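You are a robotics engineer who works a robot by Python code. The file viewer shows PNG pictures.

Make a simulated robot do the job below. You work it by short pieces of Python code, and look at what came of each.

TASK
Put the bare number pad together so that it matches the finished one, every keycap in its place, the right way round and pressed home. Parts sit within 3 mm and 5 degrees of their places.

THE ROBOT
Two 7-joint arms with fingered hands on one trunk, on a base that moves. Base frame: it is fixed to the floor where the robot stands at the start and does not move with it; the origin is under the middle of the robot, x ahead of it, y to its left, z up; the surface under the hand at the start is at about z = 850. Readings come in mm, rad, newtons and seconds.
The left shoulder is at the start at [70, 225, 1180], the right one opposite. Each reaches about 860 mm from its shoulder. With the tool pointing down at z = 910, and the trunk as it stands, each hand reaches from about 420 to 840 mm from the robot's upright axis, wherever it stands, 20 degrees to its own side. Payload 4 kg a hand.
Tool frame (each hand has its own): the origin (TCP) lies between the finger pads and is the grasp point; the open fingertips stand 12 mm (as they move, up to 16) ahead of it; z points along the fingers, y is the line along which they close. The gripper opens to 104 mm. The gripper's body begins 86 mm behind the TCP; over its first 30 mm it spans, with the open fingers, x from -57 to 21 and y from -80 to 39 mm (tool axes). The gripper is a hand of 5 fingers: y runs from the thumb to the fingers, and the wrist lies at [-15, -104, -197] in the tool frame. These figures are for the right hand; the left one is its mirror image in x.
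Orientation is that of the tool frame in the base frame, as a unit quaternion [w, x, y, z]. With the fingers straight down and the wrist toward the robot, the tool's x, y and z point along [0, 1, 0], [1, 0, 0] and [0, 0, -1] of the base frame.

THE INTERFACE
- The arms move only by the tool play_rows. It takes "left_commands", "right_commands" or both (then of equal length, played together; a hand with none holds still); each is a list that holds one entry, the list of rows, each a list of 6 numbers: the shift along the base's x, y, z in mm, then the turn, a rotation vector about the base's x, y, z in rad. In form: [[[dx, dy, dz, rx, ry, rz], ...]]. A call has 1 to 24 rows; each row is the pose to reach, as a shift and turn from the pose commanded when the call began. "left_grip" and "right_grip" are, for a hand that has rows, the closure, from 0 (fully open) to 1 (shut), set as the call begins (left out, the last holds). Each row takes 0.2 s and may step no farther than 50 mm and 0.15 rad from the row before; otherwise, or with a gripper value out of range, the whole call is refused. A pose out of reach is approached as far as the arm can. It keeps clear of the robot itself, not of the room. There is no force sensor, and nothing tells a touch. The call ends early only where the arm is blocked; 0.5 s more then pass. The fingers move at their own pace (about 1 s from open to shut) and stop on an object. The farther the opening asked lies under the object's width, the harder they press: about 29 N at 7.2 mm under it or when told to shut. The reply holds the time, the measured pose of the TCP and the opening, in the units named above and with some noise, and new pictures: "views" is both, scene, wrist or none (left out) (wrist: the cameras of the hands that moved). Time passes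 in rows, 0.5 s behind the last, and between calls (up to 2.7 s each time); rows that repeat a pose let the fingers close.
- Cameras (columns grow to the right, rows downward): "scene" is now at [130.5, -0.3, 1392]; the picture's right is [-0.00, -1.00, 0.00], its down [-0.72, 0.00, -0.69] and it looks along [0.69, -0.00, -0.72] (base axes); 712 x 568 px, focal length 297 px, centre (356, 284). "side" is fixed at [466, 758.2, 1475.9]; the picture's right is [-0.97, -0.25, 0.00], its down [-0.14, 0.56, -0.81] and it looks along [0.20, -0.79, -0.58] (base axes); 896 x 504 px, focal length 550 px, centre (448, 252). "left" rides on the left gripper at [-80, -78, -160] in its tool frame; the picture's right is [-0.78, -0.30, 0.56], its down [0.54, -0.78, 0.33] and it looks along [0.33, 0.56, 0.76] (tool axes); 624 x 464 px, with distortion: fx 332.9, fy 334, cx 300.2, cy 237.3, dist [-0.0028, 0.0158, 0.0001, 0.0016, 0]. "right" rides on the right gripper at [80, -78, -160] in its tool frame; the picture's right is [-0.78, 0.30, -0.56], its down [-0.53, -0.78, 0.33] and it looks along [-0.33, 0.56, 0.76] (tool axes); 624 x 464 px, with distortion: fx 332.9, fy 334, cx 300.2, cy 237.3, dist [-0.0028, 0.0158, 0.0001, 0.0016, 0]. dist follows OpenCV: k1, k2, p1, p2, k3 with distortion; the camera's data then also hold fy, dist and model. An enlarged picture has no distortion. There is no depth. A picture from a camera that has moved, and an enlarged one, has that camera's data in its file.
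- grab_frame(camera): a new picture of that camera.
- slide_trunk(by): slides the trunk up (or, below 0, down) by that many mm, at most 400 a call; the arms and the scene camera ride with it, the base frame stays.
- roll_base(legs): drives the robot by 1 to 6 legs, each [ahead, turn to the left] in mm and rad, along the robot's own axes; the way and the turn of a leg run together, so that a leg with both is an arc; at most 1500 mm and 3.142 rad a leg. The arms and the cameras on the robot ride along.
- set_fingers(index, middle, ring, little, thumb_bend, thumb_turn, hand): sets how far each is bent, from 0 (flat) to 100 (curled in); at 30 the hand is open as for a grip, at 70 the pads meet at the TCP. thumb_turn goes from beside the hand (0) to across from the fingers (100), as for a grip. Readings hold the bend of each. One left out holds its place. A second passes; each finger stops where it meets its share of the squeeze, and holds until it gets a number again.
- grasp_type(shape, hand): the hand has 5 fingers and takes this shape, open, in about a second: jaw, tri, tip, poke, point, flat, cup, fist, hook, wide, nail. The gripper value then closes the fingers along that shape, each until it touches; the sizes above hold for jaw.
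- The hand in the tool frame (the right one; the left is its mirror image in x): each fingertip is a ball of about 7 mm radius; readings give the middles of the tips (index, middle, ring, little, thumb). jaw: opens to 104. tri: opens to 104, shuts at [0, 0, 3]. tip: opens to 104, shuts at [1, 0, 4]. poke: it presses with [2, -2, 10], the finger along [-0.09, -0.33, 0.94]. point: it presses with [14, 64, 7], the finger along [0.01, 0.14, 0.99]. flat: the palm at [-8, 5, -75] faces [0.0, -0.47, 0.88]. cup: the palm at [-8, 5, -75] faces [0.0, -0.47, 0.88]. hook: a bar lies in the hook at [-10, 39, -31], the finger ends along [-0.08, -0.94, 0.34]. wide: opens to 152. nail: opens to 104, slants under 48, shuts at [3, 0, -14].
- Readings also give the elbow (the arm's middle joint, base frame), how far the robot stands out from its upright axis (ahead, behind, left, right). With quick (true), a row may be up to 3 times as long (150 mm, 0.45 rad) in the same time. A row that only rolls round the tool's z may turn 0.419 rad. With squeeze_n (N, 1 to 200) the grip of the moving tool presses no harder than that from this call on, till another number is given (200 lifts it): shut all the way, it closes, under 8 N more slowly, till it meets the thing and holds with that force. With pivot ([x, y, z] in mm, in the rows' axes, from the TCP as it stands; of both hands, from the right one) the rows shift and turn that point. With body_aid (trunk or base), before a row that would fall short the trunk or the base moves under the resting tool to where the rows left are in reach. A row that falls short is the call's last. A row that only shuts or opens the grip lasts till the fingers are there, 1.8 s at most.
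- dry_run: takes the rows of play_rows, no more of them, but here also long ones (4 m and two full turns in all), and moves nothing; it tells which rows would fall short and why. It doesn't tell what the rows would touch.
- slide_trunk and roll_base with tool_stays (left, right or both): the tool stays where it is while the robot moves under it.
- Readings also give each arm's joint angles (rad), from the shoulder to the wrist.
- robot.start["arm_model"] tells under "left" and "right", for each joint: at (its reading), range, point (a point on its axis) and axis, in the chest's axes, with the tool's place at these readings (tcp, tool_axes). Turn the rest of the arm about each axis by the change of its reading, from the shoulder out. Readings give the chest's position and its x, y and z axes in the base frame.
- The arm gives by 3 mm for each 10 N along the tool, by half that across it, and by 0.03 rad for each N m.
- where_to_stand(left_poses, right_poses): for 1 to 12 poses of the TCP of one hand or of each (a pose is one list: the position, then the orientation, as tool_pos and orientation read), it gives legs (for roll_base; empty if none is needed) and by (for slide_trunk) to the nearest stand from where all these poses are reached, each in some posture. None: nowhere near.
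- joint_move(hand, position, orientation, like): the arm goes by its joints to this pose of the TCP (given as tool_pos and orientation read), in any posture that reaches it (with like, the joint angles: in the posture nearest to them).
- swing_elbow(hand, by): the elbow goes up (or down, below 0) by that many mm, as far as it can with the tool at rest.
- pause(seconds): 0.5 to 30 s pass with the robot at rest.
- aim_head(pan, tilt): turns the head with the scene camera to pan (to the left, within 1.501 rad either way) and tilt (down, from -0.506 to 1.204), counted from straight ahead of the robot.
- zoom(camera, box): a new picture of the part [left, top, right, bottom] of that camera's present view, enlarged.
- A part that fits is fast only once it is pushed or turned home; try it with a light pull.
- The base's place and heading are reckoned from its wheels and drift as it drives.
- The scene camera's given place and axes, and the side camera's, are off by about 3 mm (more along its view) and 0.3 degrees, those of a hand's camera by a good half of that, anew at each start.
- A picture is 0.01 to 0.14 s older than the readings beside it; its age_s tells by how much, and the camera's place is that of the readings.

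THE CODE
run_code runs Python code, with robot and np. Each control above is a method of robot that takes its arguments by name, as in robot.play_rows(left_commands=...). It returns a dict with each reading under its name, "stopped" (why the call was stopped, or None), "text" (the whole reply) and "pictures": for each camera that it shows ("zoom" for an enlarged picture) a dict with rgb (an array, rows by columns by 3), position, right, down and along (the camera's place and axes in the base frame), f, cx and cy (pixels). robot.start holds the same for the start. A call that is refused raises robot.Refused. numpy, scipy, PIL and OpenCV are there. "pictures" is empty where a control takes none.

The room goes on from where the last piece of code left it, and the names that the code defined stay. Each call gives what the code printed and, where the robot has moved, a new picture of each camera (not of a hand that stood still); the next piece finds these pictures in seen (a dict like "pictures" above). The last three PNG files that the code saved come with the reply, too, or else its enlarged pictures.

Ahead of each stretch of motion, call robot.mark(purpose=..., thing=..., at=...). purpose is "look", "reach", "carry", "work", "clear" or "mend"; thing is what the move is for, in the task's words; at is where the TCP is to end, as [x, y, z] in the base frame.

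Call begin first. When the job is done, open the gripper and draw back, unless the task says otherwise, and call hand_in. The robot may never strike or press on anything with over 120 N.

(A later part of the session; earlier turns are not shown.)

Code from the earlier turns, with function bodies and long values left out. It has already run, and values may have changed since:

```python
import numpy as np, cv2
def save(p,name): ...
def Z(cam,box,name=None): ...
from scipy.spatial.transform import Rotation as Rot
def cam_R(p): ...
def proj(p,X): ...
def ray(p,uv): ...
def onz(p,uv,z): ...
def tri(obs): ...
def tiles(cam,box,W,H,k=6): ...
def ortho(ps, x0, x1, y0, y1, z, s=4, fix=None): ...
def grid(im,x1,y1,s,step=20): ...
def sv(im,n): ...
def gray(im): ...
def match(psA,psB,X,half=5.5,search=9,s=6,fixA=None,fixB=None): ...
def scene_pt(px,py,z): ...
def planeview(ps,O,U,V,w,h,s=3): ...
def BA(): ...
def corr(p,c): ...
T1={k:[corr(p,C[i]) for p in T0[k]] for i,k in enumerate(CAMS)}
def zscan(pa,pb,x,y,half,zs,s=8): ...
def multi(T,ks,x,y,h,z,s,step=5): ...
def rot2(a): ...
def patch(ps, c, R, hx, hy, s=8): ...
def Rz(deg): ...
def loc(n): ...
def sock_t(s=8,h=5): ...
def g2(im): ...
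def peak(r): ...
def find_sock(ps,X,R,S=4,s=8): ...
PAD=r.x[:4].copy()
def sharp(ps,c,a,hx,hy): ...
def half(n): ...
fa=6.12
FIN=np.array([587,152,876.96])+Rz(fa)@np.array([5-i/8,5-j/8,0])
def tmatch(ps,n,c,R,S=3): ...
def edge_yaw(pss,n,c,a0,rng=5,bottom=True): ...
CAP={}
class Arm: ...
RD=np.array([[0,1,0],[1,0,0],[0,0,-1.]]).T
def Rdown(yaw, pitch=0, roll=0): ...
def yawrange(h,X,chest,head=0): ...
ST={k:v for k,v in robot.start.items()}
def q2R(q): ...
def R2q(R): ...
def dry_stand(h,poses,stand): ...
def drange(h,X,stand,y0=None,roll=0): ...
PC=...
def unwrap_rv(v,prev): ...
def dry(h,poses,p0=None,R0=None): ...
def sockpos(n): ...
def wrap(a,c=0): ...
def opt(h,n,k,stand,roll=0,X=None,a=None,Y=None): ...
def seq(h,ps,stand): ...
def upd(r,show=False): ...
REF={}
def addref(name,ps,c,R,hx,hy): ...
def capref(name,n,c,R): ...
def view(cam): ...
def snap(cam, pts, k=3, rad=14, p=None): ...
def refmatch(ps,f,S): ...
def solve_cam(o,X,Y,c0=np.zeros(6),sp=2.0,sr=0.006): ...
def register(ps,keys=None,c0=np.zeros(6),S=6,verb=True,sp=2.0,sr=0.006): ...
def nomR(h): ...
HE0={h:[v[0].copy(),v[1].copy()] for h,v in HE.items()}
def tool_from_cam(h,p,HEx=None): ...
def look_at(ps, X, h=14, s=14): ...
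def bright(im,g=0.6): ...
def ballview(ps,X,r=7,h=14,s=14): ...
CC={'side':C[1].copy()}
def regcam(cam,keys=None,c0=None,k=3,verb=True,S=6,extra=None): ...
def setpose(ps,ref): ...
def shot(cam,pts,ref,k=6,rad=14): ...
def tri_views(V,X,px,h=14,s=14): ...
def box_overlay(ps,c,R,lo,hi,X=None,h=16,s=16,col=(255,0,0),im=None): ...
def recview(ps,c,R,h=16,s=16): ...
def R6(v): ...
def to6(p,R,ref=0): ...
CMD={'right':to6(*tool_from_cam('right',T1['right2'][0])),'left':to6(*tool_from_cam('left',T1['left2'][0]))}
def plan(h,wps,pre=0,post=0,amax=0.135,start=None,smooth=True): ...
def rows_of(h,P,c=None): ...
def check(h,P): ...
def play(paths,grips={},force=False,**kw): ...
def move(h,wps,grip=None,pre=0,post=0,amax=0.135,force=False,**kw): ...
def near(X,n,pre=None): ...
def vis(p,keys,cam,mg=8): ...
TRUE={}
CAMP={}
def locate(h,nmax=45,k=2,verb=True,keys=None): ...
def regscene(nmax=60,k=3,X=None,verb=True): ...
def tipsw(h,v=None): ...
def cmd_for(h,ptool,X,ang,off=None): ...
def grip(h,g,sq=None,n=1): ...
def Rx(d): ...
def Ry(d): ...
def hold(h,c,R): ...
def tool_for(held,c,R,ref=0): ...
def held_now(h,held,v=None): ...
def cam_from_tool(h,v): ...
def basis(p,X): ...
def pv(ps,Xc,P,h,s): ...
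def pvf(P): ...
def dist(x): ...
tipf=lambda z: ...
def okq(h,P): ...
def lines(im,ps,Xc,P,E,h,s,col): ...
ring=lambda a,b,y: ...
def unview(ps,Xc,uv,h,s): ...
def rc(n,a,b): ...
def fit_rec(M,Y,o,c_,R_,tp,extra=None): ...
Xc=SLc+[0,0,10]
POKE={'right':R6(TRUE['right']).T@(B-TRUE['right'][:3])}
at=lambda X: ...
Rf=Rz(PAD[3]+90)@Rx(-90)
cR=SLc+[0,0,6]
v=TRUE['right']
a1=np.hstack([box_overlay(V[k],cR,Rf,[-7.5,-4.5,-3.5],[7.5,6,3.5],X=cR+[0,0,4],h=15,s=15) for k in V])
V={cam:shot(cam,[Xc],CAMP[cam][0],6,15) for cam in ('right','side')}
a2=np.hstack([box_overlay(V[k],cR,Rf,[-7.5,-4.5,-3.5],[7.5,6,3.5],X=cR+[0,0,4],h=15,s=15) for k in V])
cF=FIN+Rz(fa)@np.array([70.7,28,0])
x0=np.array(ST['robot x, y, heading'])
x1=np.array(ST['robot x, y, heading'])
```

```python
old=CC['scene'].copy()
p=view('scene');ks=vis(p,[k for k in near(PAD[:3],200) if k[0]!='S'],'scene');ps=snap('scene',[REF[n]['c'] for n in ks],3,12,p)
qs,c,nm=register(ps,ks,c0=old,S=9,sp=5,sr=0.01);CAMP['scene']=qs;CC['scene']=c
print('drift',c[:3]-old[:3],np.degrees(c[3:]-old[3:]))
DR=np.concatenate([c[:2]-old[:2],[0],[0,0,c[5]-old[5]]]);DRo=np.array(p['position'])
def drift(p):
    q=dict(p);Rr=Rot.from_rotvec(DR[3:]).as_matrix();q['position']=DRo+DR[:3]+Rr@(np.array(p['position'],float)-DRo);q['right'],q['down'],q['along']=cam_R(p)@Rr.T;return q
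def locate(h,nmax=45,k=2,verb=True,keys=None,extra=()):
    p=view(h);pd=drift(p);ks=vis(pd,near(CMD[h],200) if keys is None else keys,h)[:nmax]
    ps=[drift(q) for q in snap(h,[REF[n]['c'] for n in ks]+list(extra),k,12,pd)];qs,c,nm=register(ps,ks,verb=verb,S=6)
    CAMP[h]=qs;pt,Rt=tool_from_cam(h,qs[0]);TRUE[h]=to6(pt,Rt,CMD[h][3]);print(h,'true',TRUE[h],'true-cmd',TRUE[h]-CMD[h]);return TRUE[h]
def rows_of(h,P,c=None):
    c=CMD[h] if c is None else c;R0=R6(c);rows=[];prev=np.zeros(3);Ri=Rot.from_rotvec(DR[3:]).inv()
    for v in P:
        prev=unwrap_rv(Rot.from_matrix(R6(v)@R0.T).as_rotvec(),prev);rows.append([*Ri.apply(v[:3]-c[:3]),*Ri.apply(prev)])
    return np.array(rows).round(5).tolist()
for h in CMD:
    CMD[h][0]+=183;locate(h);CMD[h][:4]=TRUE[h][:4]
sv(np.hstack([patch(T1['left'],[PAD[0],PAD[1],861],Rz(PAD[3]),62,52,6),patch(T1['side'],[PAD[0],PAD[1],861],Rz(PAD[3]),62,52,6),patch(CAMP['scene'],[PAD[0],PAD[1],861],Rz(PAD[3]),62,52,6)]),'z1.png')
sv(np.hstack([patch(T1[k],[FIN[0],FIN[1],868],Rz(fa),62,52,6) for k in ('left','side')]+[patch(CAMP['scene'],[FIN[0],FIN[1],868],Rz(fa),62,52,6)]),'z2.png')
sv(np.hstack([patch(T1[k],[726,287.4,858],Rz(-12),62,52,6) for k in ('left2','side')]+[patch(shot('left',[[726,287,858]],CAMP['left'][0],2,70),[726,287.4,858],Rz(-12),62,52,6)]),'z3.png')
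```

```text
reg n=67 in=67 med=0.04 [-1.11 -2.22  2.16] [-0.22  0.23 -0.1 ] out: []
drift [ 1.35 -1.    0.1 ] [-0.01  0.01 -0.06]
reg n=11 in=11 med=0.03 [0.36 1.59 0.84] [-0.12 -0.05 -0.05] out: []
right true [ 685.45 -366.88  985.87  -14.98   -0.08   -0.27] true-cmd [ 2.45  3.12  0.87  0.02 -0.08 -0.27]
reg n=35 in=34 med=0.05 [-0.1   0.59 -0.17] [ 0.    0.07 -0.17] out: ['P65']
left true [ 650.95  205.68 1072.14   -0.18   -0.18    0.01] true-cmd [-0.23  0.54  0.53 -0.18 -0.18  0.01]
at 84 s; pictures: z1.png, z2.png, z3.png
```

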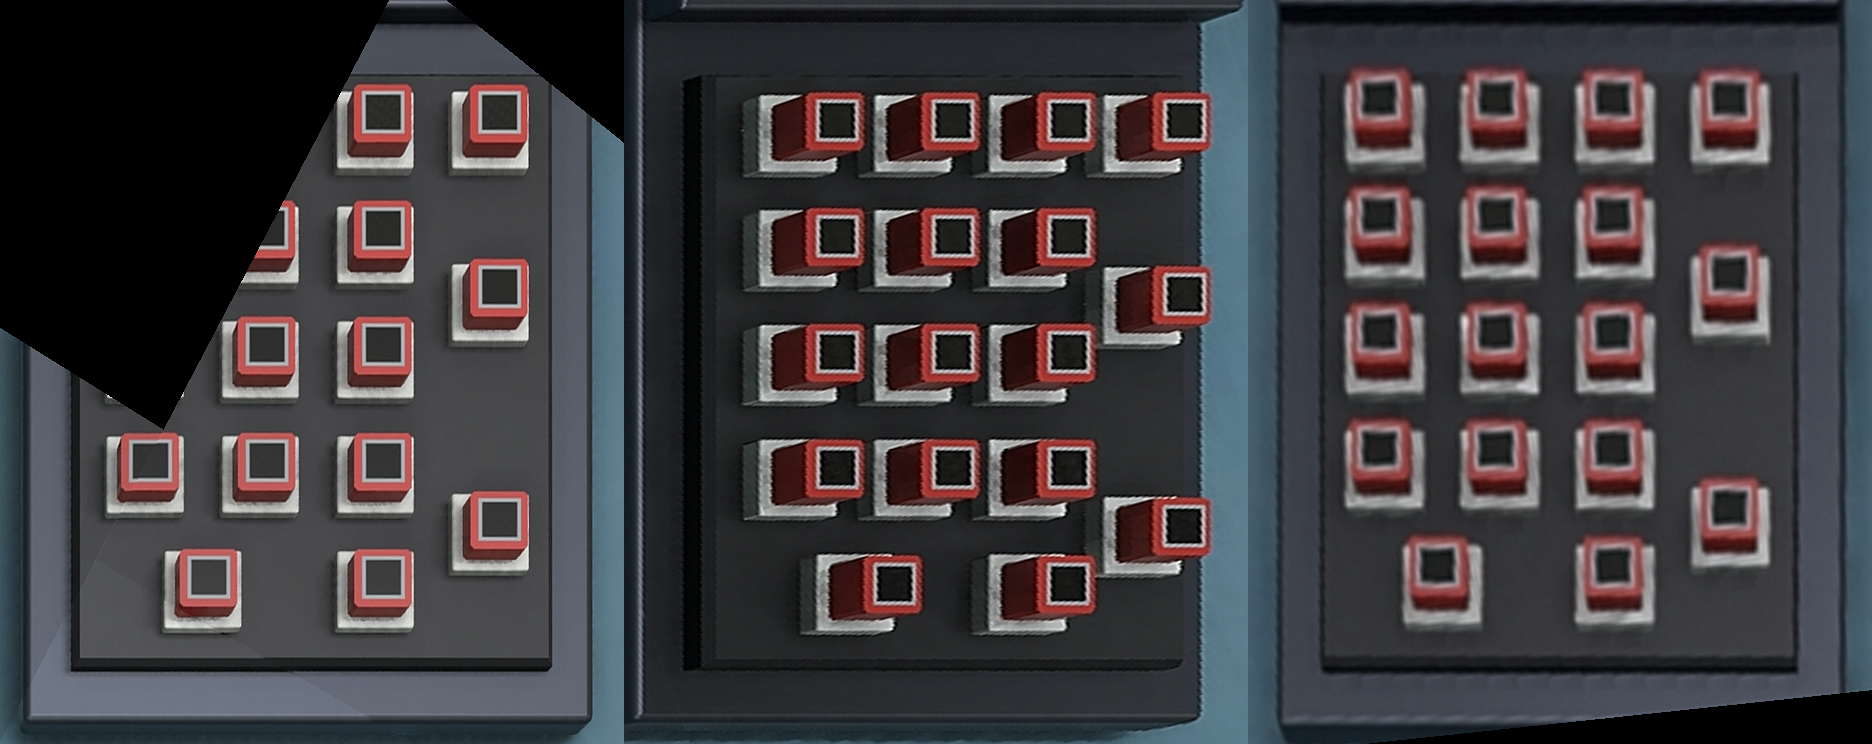

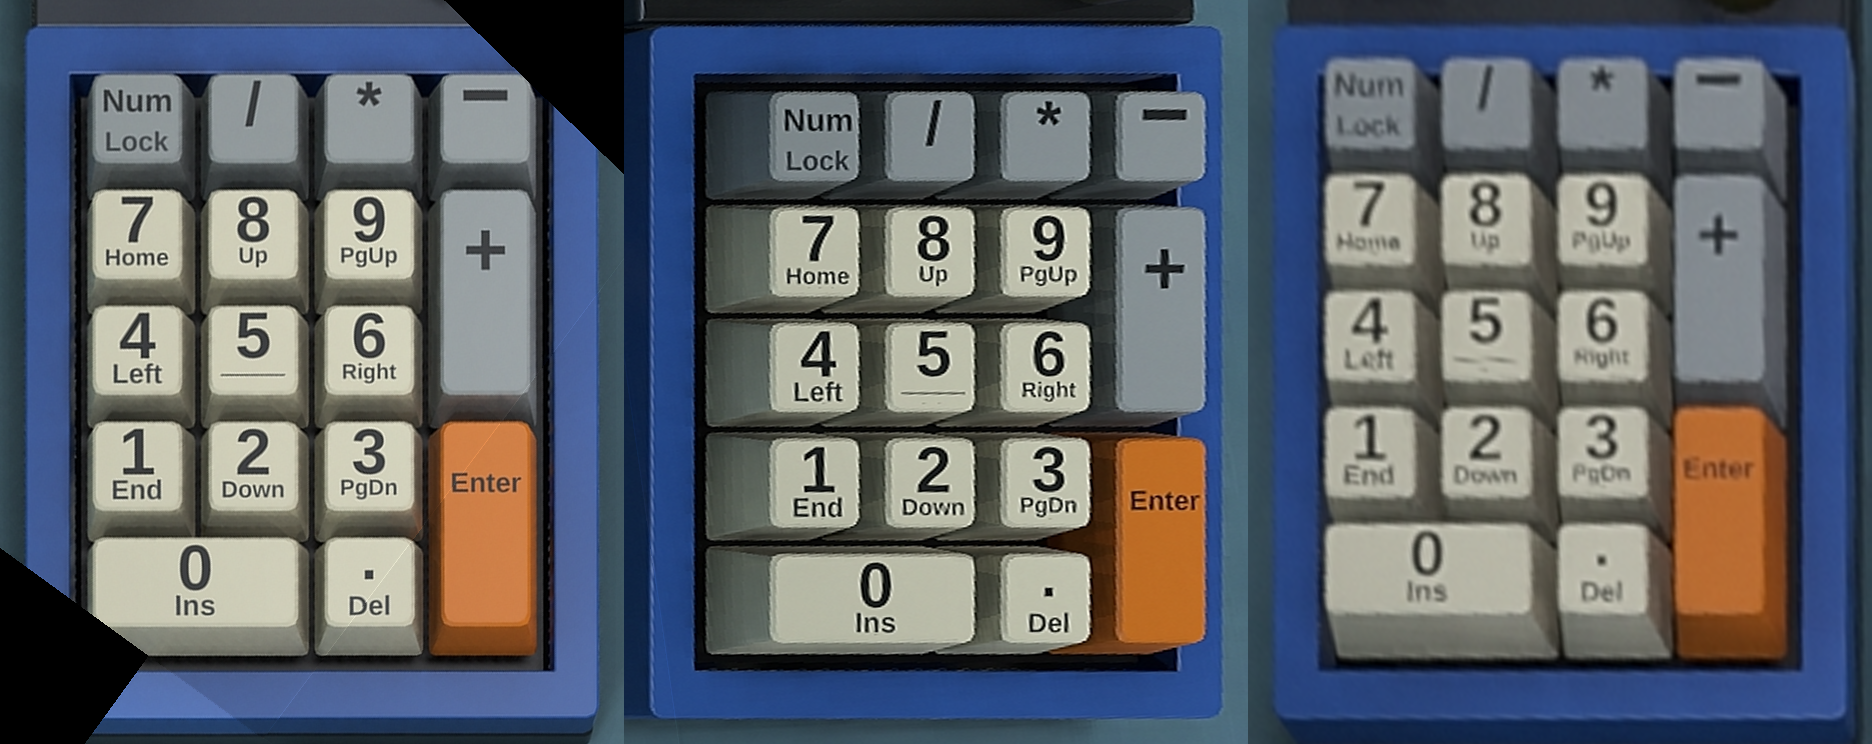

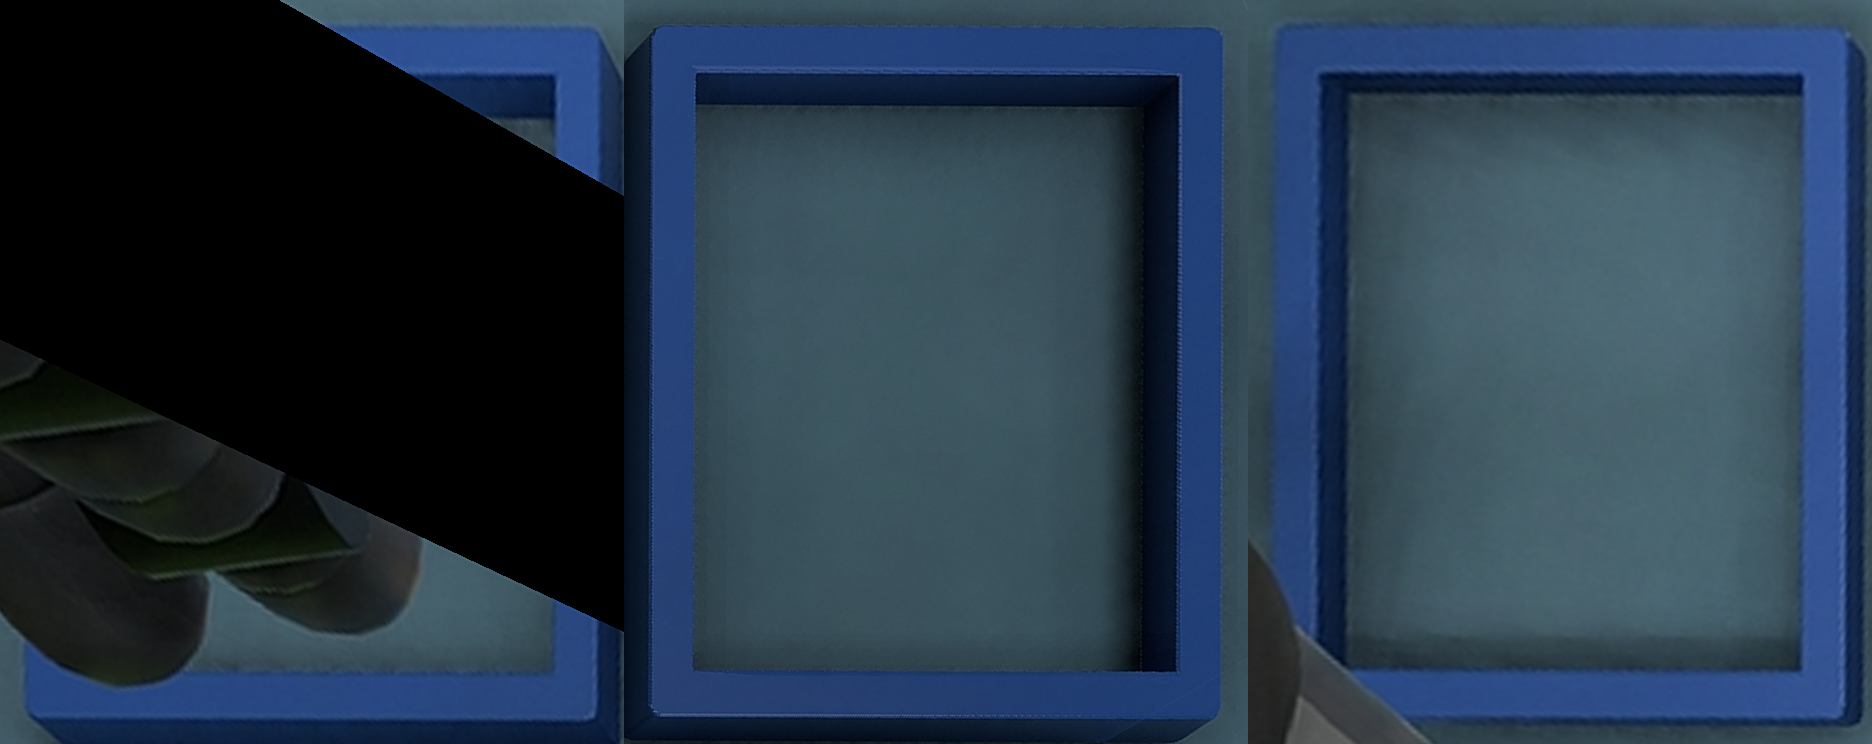

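```python
FR=np.array([726,287.4,858.]);FRa=-12.0
def patch(ps,c,R,hx,hy,s=8):
    us=hx-(np.arange(int(round(2*hx*s)))+0.5)/s; vs=hy-(np.arange(int(round(2*hy*s)))+0.5)/s
    X=np.asarray(c,float)+us[:,None,None]*R[:,0]+vs[None,:,None]*R[:,1]
    if isinstance(ps,dict): ps=[ps]
    def marg(p):
        uv=proj(p,X[[0,0,-1,-1],[0,-1,0,-1]]);H,W=p['rgb'].shape[:2]
        return min(uv[:,0].min(),uv[:,1].min(),W-uv[:,0].max(),H-uv[:,1].max())
    ms=[marg(p) for p in ps];order=np.argsort(ms);order=order[-1:] if max(ms)>1 else order
    out=np.zeros(X.shape[:2]+(3,),np.uint8)
    for i in order:
        p=ps[i];uv=proj(p,X).astype(np.float32);H,W=p['rgb'].shape[:2]
        k=(uv[...,0]>=0)&(uv[...,0]<=W-1)&(uv[...,1]>=0)&(uv[...,1]<=H-1)
        if k.any(): out[k]=cv2.remap(np.ascontiguousarray(p['rgb']).astype(np.uint8),uv[...,0],uv[...,1],cv2.INTER_CUBIC)[k]
    return out
robot.mark(purpose='reach',thing='frame',at=[723,288,858])
g=cmd_for('left',[3,0,2.7],FR+[0,0,17],[FRa-90,0,0],off=np.zeros(6));print(g)
r=move('left',[(g+[-8,-8,35,10,0,0],40),(g,14)])
locate('left');regscene(X=FR);tips=tipsw('left');print(tips)
V={cam:shot(cam,tips,CAMP[cam][0]) for cam in ('left','scene','side')}
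sv(np.vstack([np.hstack([ballview(V[cam],X,r_,16,12) for cam in V]) for X,r_ in zip(tips,(6.8,7.4))]),'z1.png')
```

```text
[ 723.07  288.02  877.7  -102.      0.      0.  ]
left n 15 cmd [ 723.07  288.02  877.7  -102.      0.      0.  ] read-cmd [-3.77  0.88 -0.4   0.29  0.26 -0.32] w 103.8 tips [-6.4, 58.0, 3.0] [0.1, -58.5, 2.1] chest z 1071.0
reg n=37 in=37 med=0.04 [ 1.76 -1.14 -0.32] [-0.04 -0.05 -0.23] out: []
left true [ 722.02  286.71  877.55 -101.94    0.1    -0.3 ] true-cmd [-1.04 -1.31 -0.15  0.06  0.1  -0.3 ]
reg n=56 in=56 med=0.03 [-1.03 -2.22  2.25] [-0.23  0.24 -0.1 ] out: []
[array([703.74, 231.29, 874.69]), array([734.21, 343.92, 875.35])]
at 87 s; pictures: scene, left, side, z1.png
```

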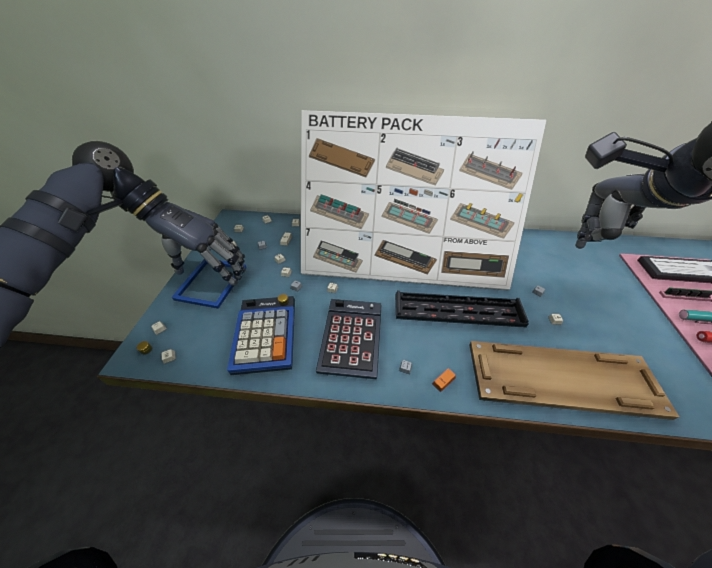

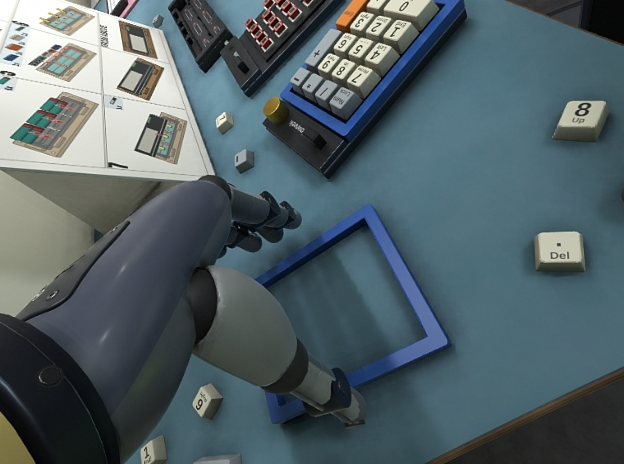

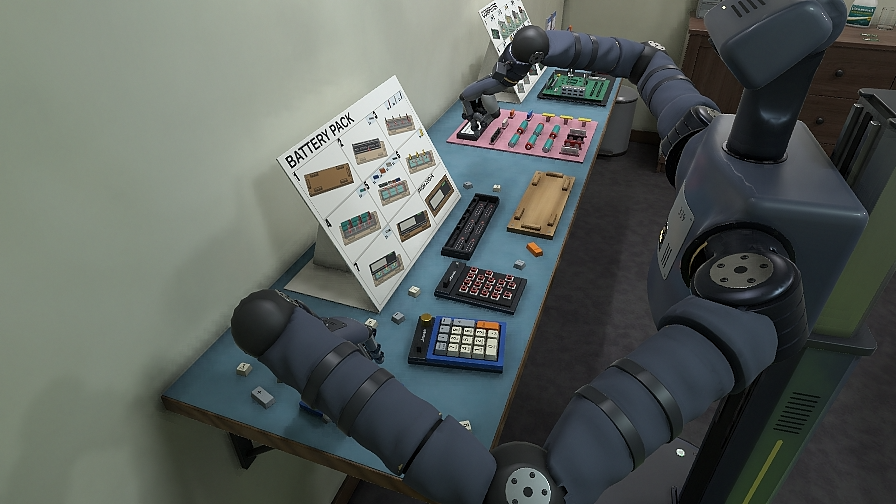

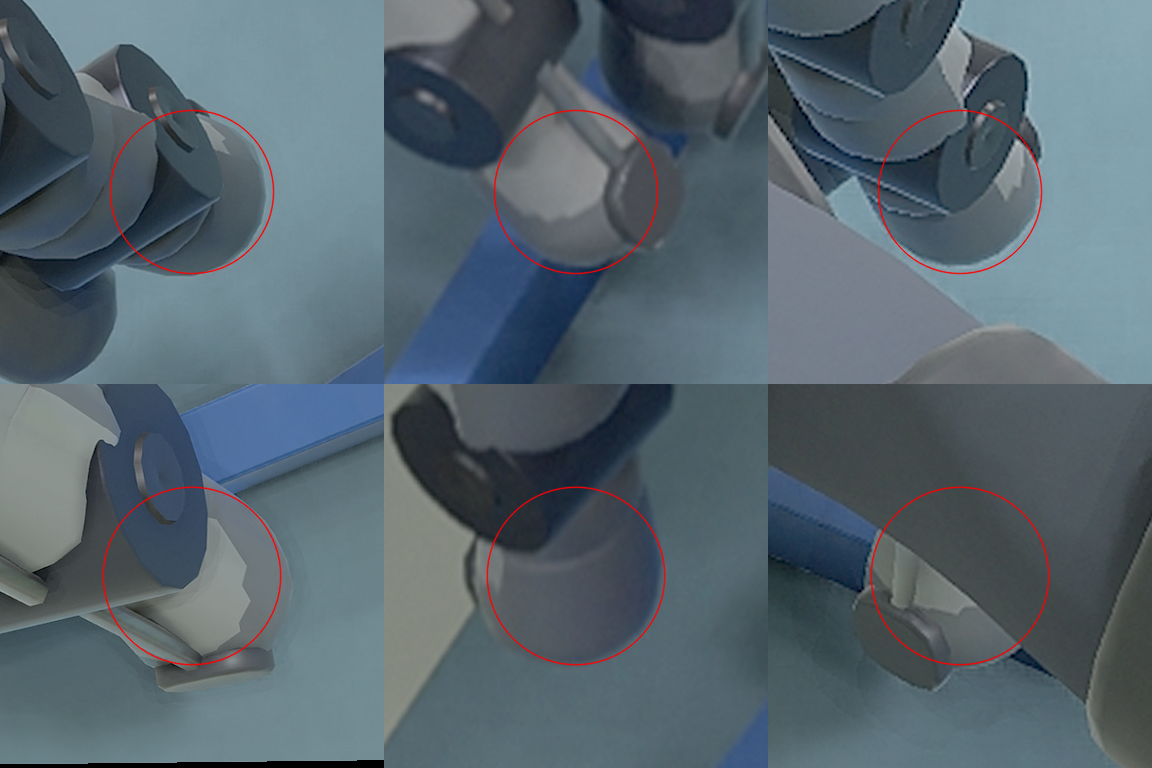

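```python
g=cmd_for('left',[3,0,2.7],[FR[0],FR[1],855.6],[FRa-90,0,0])
r=move('left',[(g+[0,0,5,0,0,0],10),(g,5)])
r=grip('left',1,12);print(ST['left_fingertips'])
locate('left');HELD=hold('left',FR,Rz(FRa))
robot.mark(purpose='carry',thing='frame',at=[579,6,868])
w=tool_for(HELD,[PAD[0],PAD[1],886],Rz(PAD[3]),-90);s=CMD['left'].copy()
r=move('left',[(s+[0,0,12,0,0,0],8),(s+[-8,-12,48,0,0,0],22),(w+[10,20,22,0,0,0],40),(w,12)])
locate('left');regscene();c,R=held_now('left',HELD);print(c,to6(c,R@RD))
V={cam:shot(cam,[c],CAMP[cam][0],2 if cam=='left' else 4,70) for cam in ('left','scene','side')}
def frameview(ps,c,R):
    im=patch(ps,c,R,62,52,6)
    for a,b in ((49.75,40.25),(57.4,47.5)): cv2.rectangle(im,(int(round((52-b)*6-.5)),int(round((62-a)*6-.5))),(int(round((52+b)*6-.5)),int(round((62+a)*6-.5))),(255,255,0),1)
    return im
sv(np.hstack([frameview(V[k],c,R) for k in V]),'z1.png')
```

```text
left n 3 cmd [ 724.11  289.34  858.45 -102.06   -0.1     0.3 ] read-cmd [-1.21  1.46  2.65  0.47  0.29  0.07] w 104.1 tips [-6.4, 58.0, 3.0] [0.1, -58.5, 2.1] chest z 1071.1
left n 1 cmd [ 724.11  289.34  858.45 -102.06   -0.1     0.3 ] read-cmd [-0.41  1.16  2.45  0.47  0.41  0.08] w 88.8 tips [-6.0, 52.1, 4.4] [-0.3, -55.4, 2.5] chest z 1071.1
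[[-6.0, 52.1, 4.4], [10.7, 51.7, 2.8], [27.3, 51.8, -0.1], [44.1, 48.3, -14.4], [-0.3, -55.4, 2.5]]
reg n=36 in=36 med=0.05 [ 1.36 -1.53  0.09] [ 0.1  -0.09 -0.3 ] out: []
left true [ 724.56  287.94  860.12 -101.93    0.16    0.27] true-cmd [ 0.46 -1.39  1.67  0.13  0.26 -0.03]
left n 15 cmd [580.31   6.3  888.12 -96.01   0.16   0.27] read-cmd [-4.31  2.1   1.78  0.16 -0.04 -0.26] w 88.9 tips [-6.0, 52.1, 4.4] [0.1, -54.3, 2.9] chest z 1071.2
reg n=22 in=22 med=0.04 [ 0.53 -0.84  0.17] [ 0.13 -0.08 -0.23] out: []
left true [579.21   7.4  888.79 -96.18  -0.01  -0.01] true-cmd [-1.11  1.1   0.68 -0.17 -0.17 -0.27]
reg n=47 in=47 med=0.03 [-1.13 -2.53  2.15] [-0.2   0.23 -0.09] out: []
[580.68   7.01 886.67] [580.68   7.01 886.67  -6.25  -0.27   0.17]
at 93 s; pictures: scene, left, side, z1.png
```

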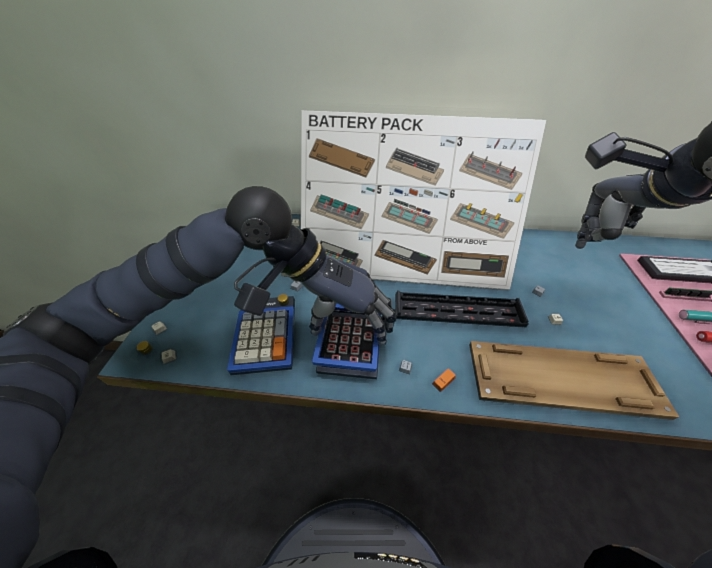

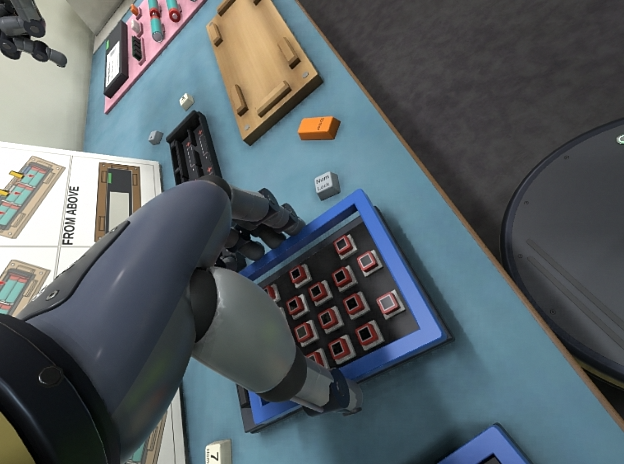

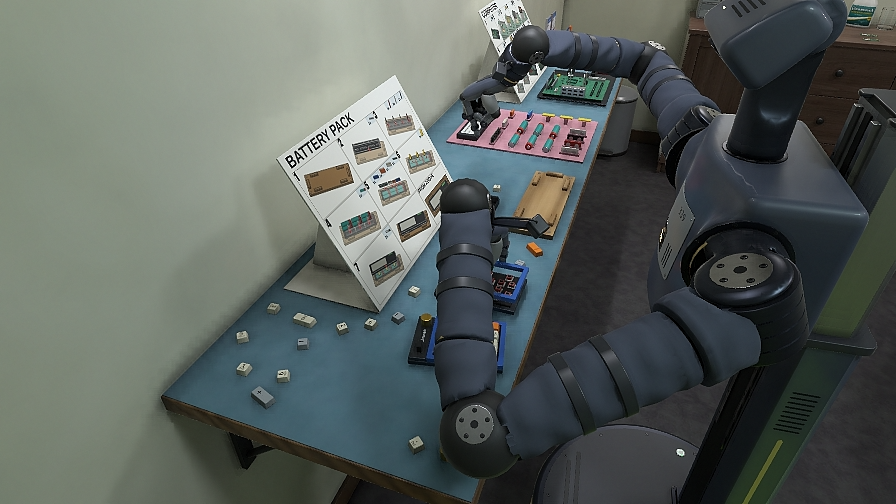

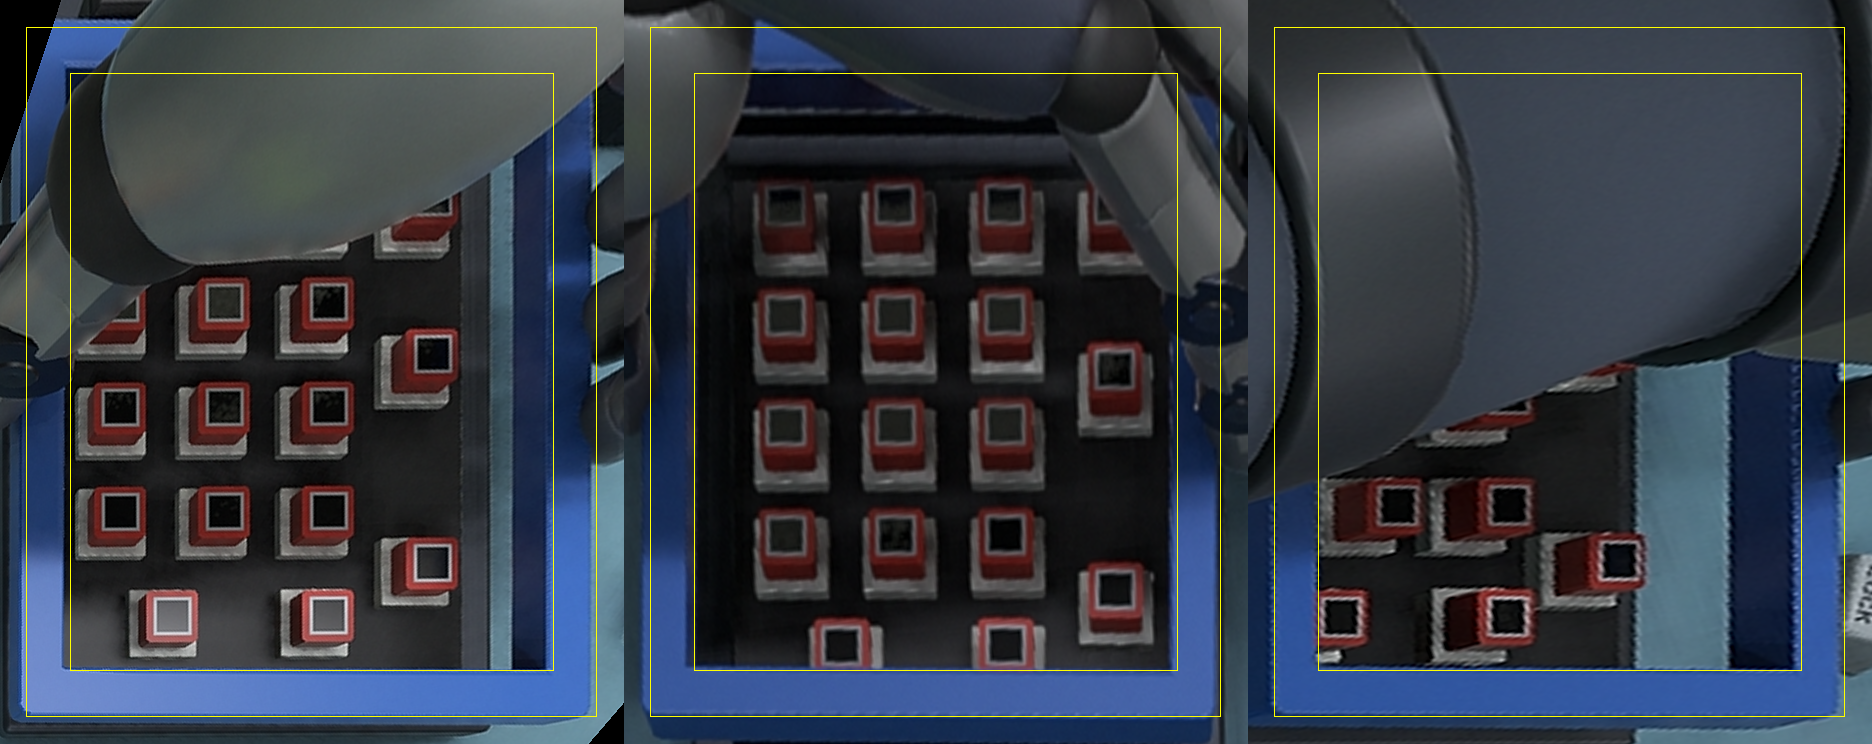

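```python
c2=c+R@np.array([-0.15,1.17,0.75]);R2=R@Rz(-0.38);HELD=hold('left',c2,R2);off=TRUE['left']-CMD['left']
fz=lambda z:tool_for(HELD,[PAD[0],PAD[1],z],Rz(PAD[3]),-90)-off
r=move('left',[(fz(876.5),5),(fz(874.0),2.5)])
locate('left');c,R=held_now('left',HELD);print(to6(c,R@RD),PAD)
off=TRUE['left']-CMD['left']
r=move('left',[(fz(873),1.5),(fz(866.5),1.7)])
locate('left');regscene();c,R=held_now('left',HELD);print(to6(c,R@RD),PAD)
V={cam:shot(cam,[c],CAMP[cam][0],2 if cam=='left' else 4,70) for cam in ('left','scene','side')}
sv(np.hstack([frameview(V[k],[PAD[0],PAD[1],868],Rz(PAD[3])) for k in V]),'z1.png')
```

```text
left n 4 cmd [581.45   4.01 874.69 -95.46   0.33   0.54] read-cmd [-2.85  1.29  2.21 -0.04 -0.24  0.04] w 87.5 tips [-5.8, 50.8, 4.2] [-0.1, -53.4, 1.9] chest z 1071.2
reg n=27 in=27 med=0.07 [ 1.27 -0.4   0.28] [ 0.18 -0.02 -0.22] out: []
left true [581.51   4.69 875.52 -95.68   0.     0.5 ] true-cmd [ 0.06  0.68  0.83 -0.22 -0.33 -0.04]
[582.97   5.49 874.16  -6.14   0.24   0.16] [581.8    5.91 871.28  -6.08]
left n 6 cmd [580.29   4.43 867.03 -95.4    0.49   0.3 ] read-cmd [-2.69  1.17  2.17  0.25 -0.04 -0.05] w 87.4 tips [-5.8, 50.8, 4.2] [-0.1, -53.4, 1.9] chest z 1070.4
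reg n=25 in=25 med=0.06 [ 1.52  0.53 -0.33] [ 0.09 -0.06 -0.18] out: []
left true [580.1    5.12 868.83 -95.49   0.35   0.31] true-cmd [-0.19  0.69  1.79 -0.09 -0.13  0.01]
reg n=45 in=45 med=0.03 [-1.21 -2.43  2.11] [-0.2   0.21 -0.09] out: []
[581.55   5.91 867.46  -5.95   0.04  -0.2 ] [581.8    5.91 871.28  -6.08]
at 95 s; pictures: scene, left, side, z1.png
```

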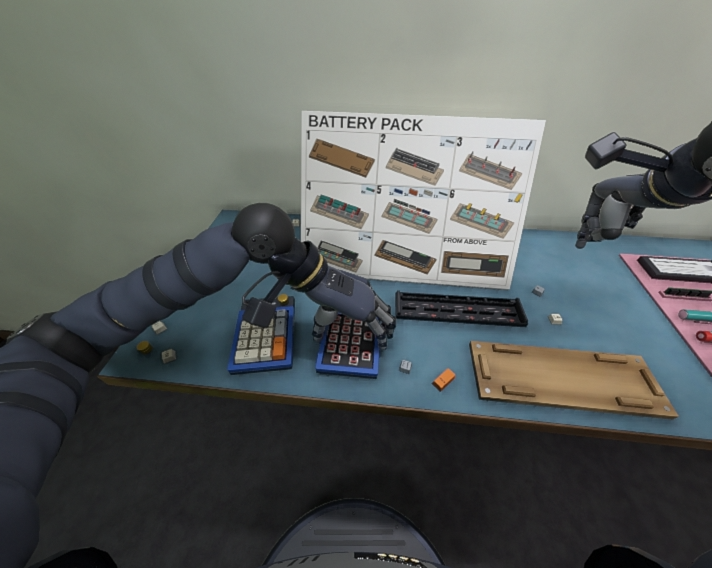

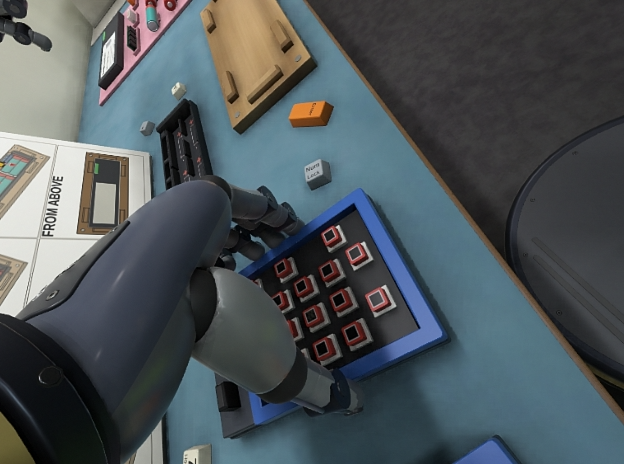

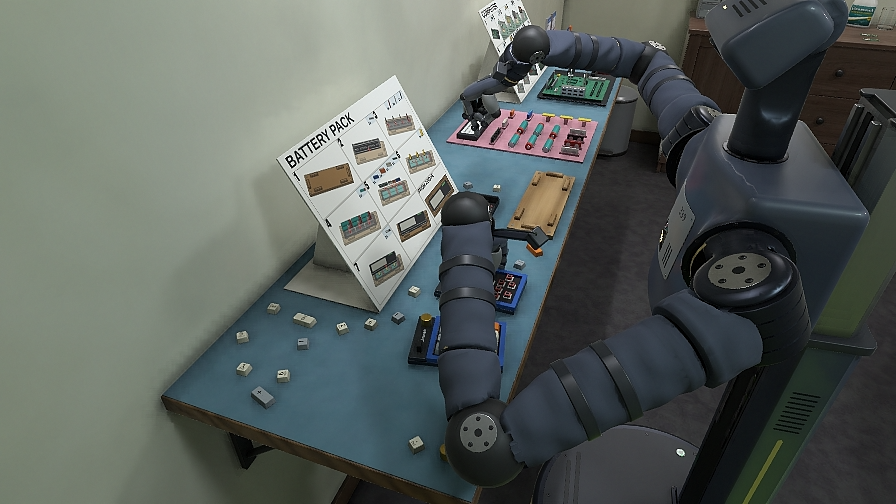

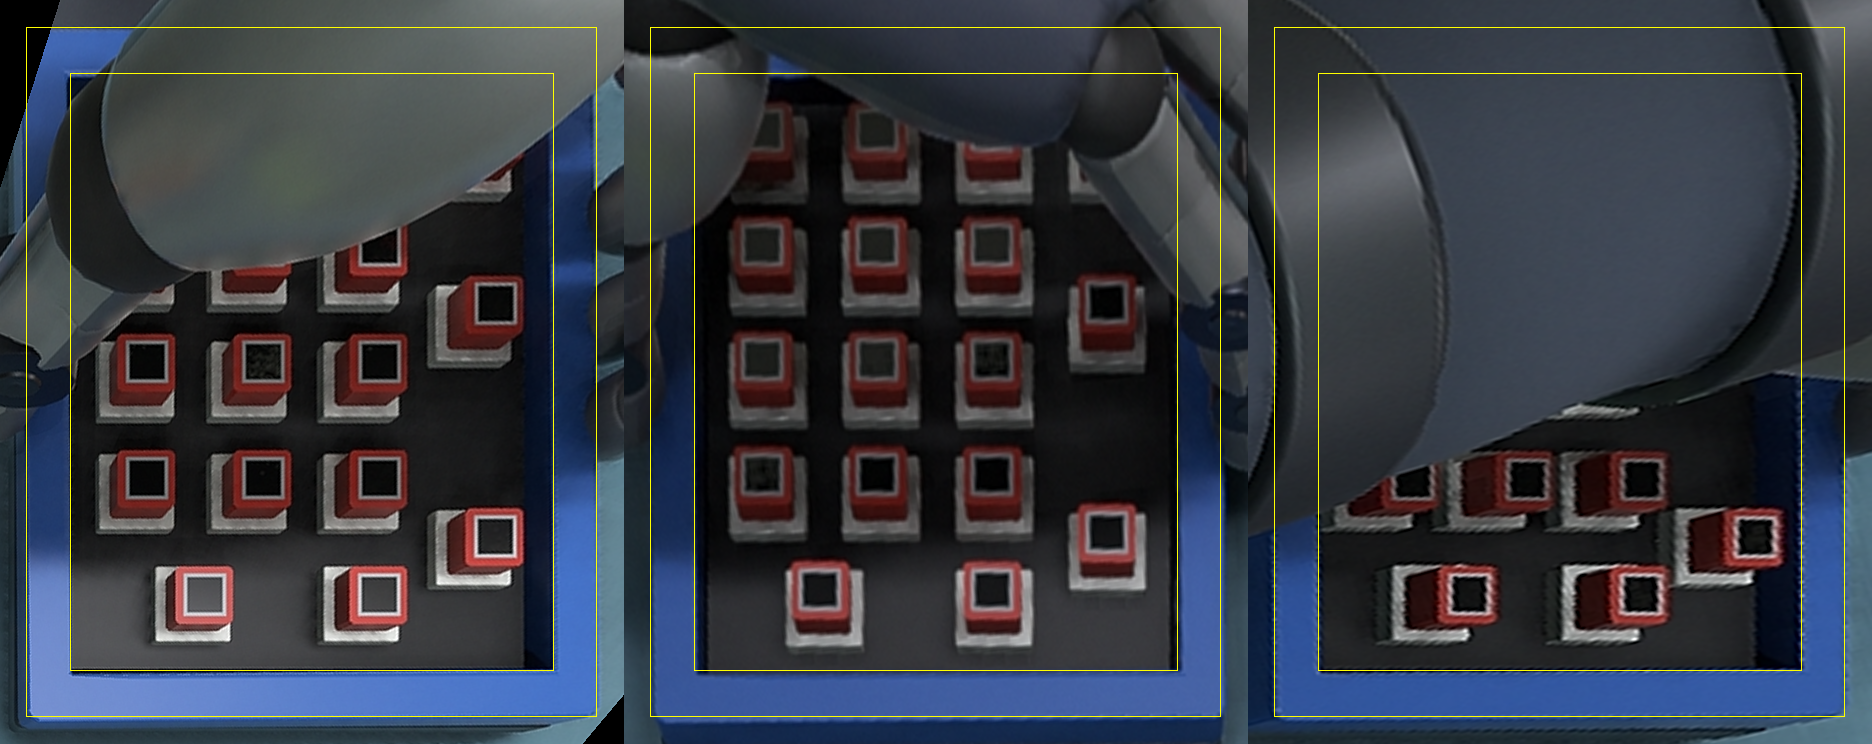

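```python
robot.mark(purpose='work',thing='frame',at=[580,5,866])
s=CMD['left'].copy()
r=move('left',[(s+[0,0,-4.5,0,0,0],1.5),(s+[0,0,-4.5,0,0,0],1),(s+[0,0,0.5,0,0,0],2.5)])
robot.mark(purpose='clear',thing='frame',at=[610,45,930])
r=move('left',[(s+[0,0,14,0,0,0],7),([610,45,930,-75,0,0],25)],grip=0,pre=2)
r=upd(robot.grasp_type(shape='tip',hand='left'));print(r['left_fingertips'])
PO=np.array(PC[2]);PU=np.array(PC[3])-PO;PW=np.linalg.norm(PU);PU/=PW;PVv=np.array(PC[0])-PO;PVv-=PU*(PVv@PU);PH=np.linalg.norm(PVv);PVv/=PH
def spheres(h):
    t,Rc=HE0['left'];cam=t-18*Rc[:,2]
    S=[(*cam,27,'cam'),(*(cam+np.array([15,-72,-165]))/2,16,'brk'),(-10,28,-78,12,'mcp'),(-4,36,-42,10,'pip'),(10,30,-82,12,'mcp2'),(28,26,-84,12,'mcp3'),(46,18,-86,12,'mcp4'),(10,33,-38,10,'pip2'),(27,28,-42,10,'pip3'),(42,20,-52,10,'pip4'),(0,0,-102,24,'back'),(32,0,-102,26,'back2'),(17,-40,-135,40,'back3'),(15,-72,-165,42,'cuff'),(15,-104,-197,45,'wrist'),(-3,-42,-52,13,'thm'),(-5,-40,-90,22,'thn')]
    P=np.array([s[:3] for s in S],float)
    if h=='right': P[:,0]*=-1
    return P,np.array([s[3] for s in S],float),[s[4] for s in S]
def clear(h,P):
    Sp,Sr,nm=spheres(h);best={'poster':(1e9,),'wall':(1e9,),'table':(1e9,)}
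    for i,v in enumerate(np.atleast_2d(P)):
        X=v[:3]+Sp@R6(v).T;q=X-PO;near_=PO+np.outer(np.clip(q@PU,0,PW),PU)+np.outer(np.clip(q@PVv,0,PH),PVv)
        for k,d in (('poster',np.linalg.norm(X-near_,axis=1)-Sr-3),('wall',(981+(X[:,1]-220)*0.107-X[:,0])*0.994-Sr),('table',X[:,2]-880-Sr)):
            j=d.argmin()
            if d[j]<best[k][0]: best[k]=(round(float(d[j])),nm[j],i)
    return best
for n,y1,rl in (('5',-12.3,0),('0',-9.9,0),('6',23.6,0),('/',22,0),('-',-27,0),('9',34.8,0),('9',-55.2,0),('7',73.6,0),('7',-106.4,0),('1',-1.6,0),('3',-89.8,20),('3',-89.8,10),('2',-137.3,0),('2',-47.3,0),('+',-24.4,0),('+',65.6,0)):
    print(n,y1,rl,clear('left',np.array([*CAP[n][:2],860,y1,0,rl])))
for n,y1 in (('*',-43.85),('*',46.15),('4',-91.7),('4',-1.7)): print(n,y1,clear('right',np.array([*CAP[n][:2],860,y1,0,0])))
```

```text
left n 6 cmd [580.29   4.43 867.53 -95.4    0.49   0.3 ] read-cmd [-2.99  0.67  1.27  0.13 -0.15 -0.06] w 86.0 tips [-5.8, 50.8, 4.2] [-1.2, -54.9, 1.5] chest z 1070.4
left n 7 cmd [610.  45. 930. -75.   0.   0.] read-cmd [-2.5   1.8   3.2   0.29 -0.05 -0.34] w 97.3 tips [-5.8, 59.7, 3.1] [-0.8, -59.7, 1.4] chest z 1071.6
[[-0.8, 57.2, 3.7], [8.9, -2.1, -42.7], [24.9, -7.0, -51.6], [36.5, -9.4, -56.1], [-0.8, -59.7, 1.4]]
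5 -12.3 0 {'poster': (13, 'mcp', 0), 'wall': (172, 'pip', 0), 'table': (8, 'pip2', 0)}
0 -9.9 0 {'poster': (37, 'thn', 0), 'wall': (64, 'pip', 0), 'table': (8, 'pip2', 0)}
6 23.6 0 {'poster': (53, 'cam', 0), 'wall': (103, 'pip', 0), 'table': (8, 'pip2', 0)}
/ 22 0 {'poster': (22, 'cam', 0), 'wall': (94, 'pip', 0), 'table': (8, 'pip2', 0)}
- -27 0 {'poster': (11, 'pip2', 0), 'wall': (207, 'mcp3', 0), 'table': (8, 'pip2', 0)}
9 34.8 0 {'poster': (29, 'cam', 0), 'wall': (-2, 'pip', 0), 'table': (8, 'pip2', 0)}
9 -55.2 0 {'poster': (118, 'cam', 0), 'wall': (-21, 'mcp4', 0), 'table': (8, 'pip2', 0)}
7 73.6 0 {'poster': (29, 'cam', 0), 'wall': (155, 'cam', 0), 'table': (8, 'pip2', 0)}
7 -106.4 0 {'poster': (13, 'pip4', 0), 'wall': (173, 'wrist', 0), 'table': (8, 'pip2', 0)}
1 -1.6 0 {'poster': (75, 'cam', 0), 'wall': (37, 'pip', 0), 'table': (8, 'pip2', 0)}
3 -89.8 20 {'poster': (60, 'back', 0), 'wall': (10, 'pip4', 0), 'table': (8, 'pip', 0)}
3 -89.8 10 {'poster': (72, 'back', 0), 'wall': (0, 'pip4', 0), 'table': (9, 'pip2', 0)}
2 -137.3 0 {'poster': (2, 'mcp4', 0), 'wall': (54, 'wrist', 0), 'table': (8, 'pip2', 0)}
2 -47.3 0 {'poster': (18, 'mcp', 0), 'wall': (123, 'mcp4', 0), 'table': (8, 'pip2', 0)}
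+ -24.4 0 {'poster': (177, 'cam', 0), 'wall': (96, 'mcp3', 0), 'table': (8, 'pip2', 0)}
+ 65.6 0 {'poster': (84, 'cam', 0), 'wall': (61, 'cam', 0), 'table': (8, 'pip2', 0)}
* -43.85 {'poster': (46, 'thm', 0), 'wall': (174, 'pip', 0), 'table': (8, 'pip2', 0)}
* 46.15 {'poster': (13, 'pip', 0), 'wall': (155, 'mcp4', 0), 'table': (8, 'pip2', 0)}
4 -91.7 {'poster': (49, 'cam', 0), 'wall': (177, 'cam', 0), 'table': (8, 'pip2', 0)}
4 -1.7 {'poster': (65, 'pip', 0), 'wall': (237, 'pip', 0), 'table': (8, 'pip2', 0)}
at 101 s; pictures: scene, left, side
```

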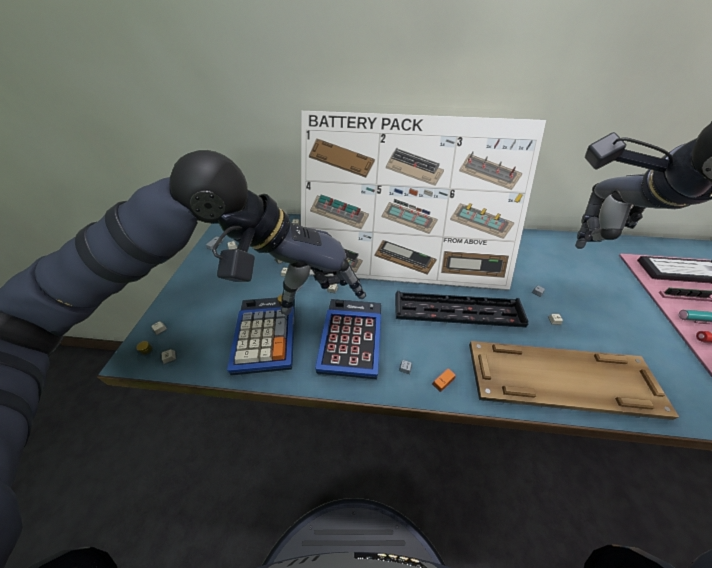

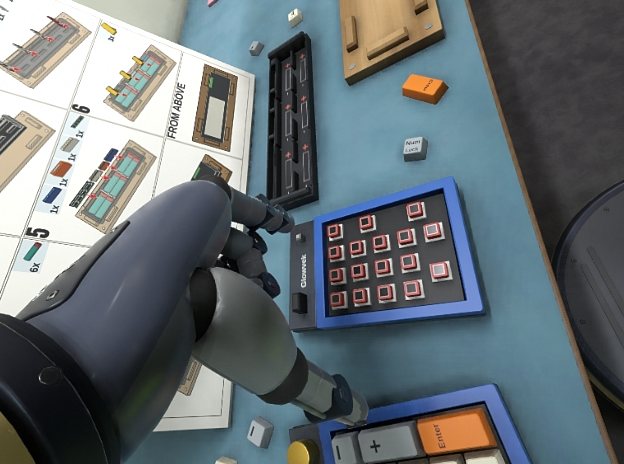

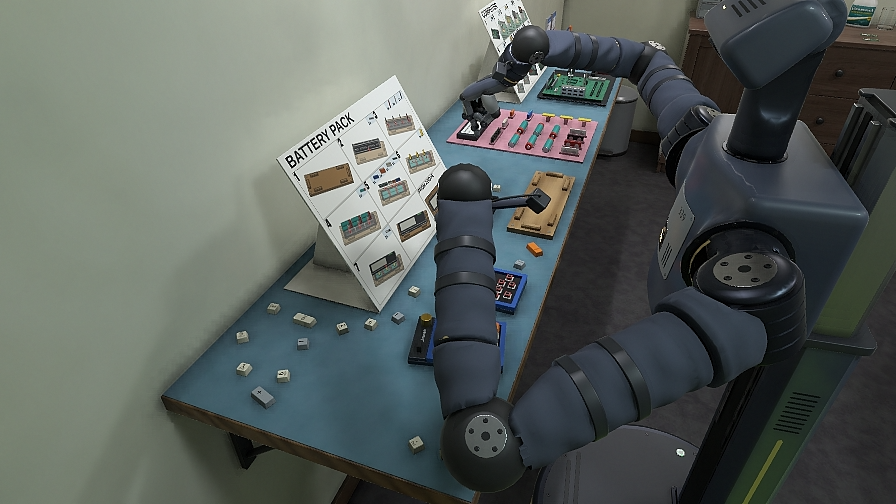

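```python
PINCH={'left':np.array([0,-0.3,3.6]),'right':np.array([0.1,-0.3,3.8])}
OFFS={'left':np.array([0,0,0.7,0,0,0.]),'right':np.array([0,0,0,0,0,0.])}
def safe(h,P,lim=4):
    b=clear(h,P)
    if min(b['poster'][0],b['wall'][0])<lim: print('CLEARANCE',b);raise RuntimeError('too near')
    return b
def go(h,wps,grip=None,pre=0,post=0,amax=0.135,lim=4,**kw):
    P=plan(h,wps,pre,post,amax);safe(h,P,lim);return play({h:P},{} if grip is None else {h:grip},**kw)
def pose_over(h,n,y1,dz,roll=0,pitch=0,off=None,sh=(0,0)):
    X=CAP[n][:3]+Rz(CAP[n][3])@np.array([*sh,dz]);return cmd_for(h,PINCH[h],X,[y1,pitch,roll],off=OFFS[h] if off is None else off)
robot.mark(purpose='reach',thing='keycap 5',at=[754,142,861])
g=pose_over('left','5',-12.3,11)
r=go('left',[([690,130,915,-35,0,0],35),(g+[-8,0,14,0,0,0],30),(g,10)],grip=0.75,post=1)
locate('left');regscene(X=CAP['5'][:3]);tips=tipsw('left');print(tips)
V={cam:shot(cam,tips,CAMP[cam][0]) for cam in ('left','scene','side')}
sv(np.vstack([np.hstack([ballview(V[cam],X,r_,16,14) for cam in V]) for X,r_ in zip(tips,(6.8,7.4))]),'z1.png')
```

```text
left n 12 cmd [754.03 141.51 872.97 -12.3    0.     0.  ] read-cmd [-1.33  4.79  1.03  0.53 -0.31 -0.19] w 24.1 tips [0.5, 20.5, 4.2] [0.0, -21.0, 3.2] chest z 1071.3
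reg n=7 in=7 med=0.03 [-0.73 -0.87 -0.53] [ 0.08  0.03 -0.19] out: []
left true [754.48 143.82 871.99 -12.09  -0.33  -0.13] true-cmd [ 0.45  2.31 -0.98  0.21 -0.33 -0.13]
reg n=51 in=51 med=0.03 [-1.06 -2.32  2.14] [-0.22  0.23 -0.09] out: []
[array([774.6 , 140.01, 867.67]), array([733.93, 148.21, 868.91])]
at 105 s; pictures: scene, left, side, z1.png
```

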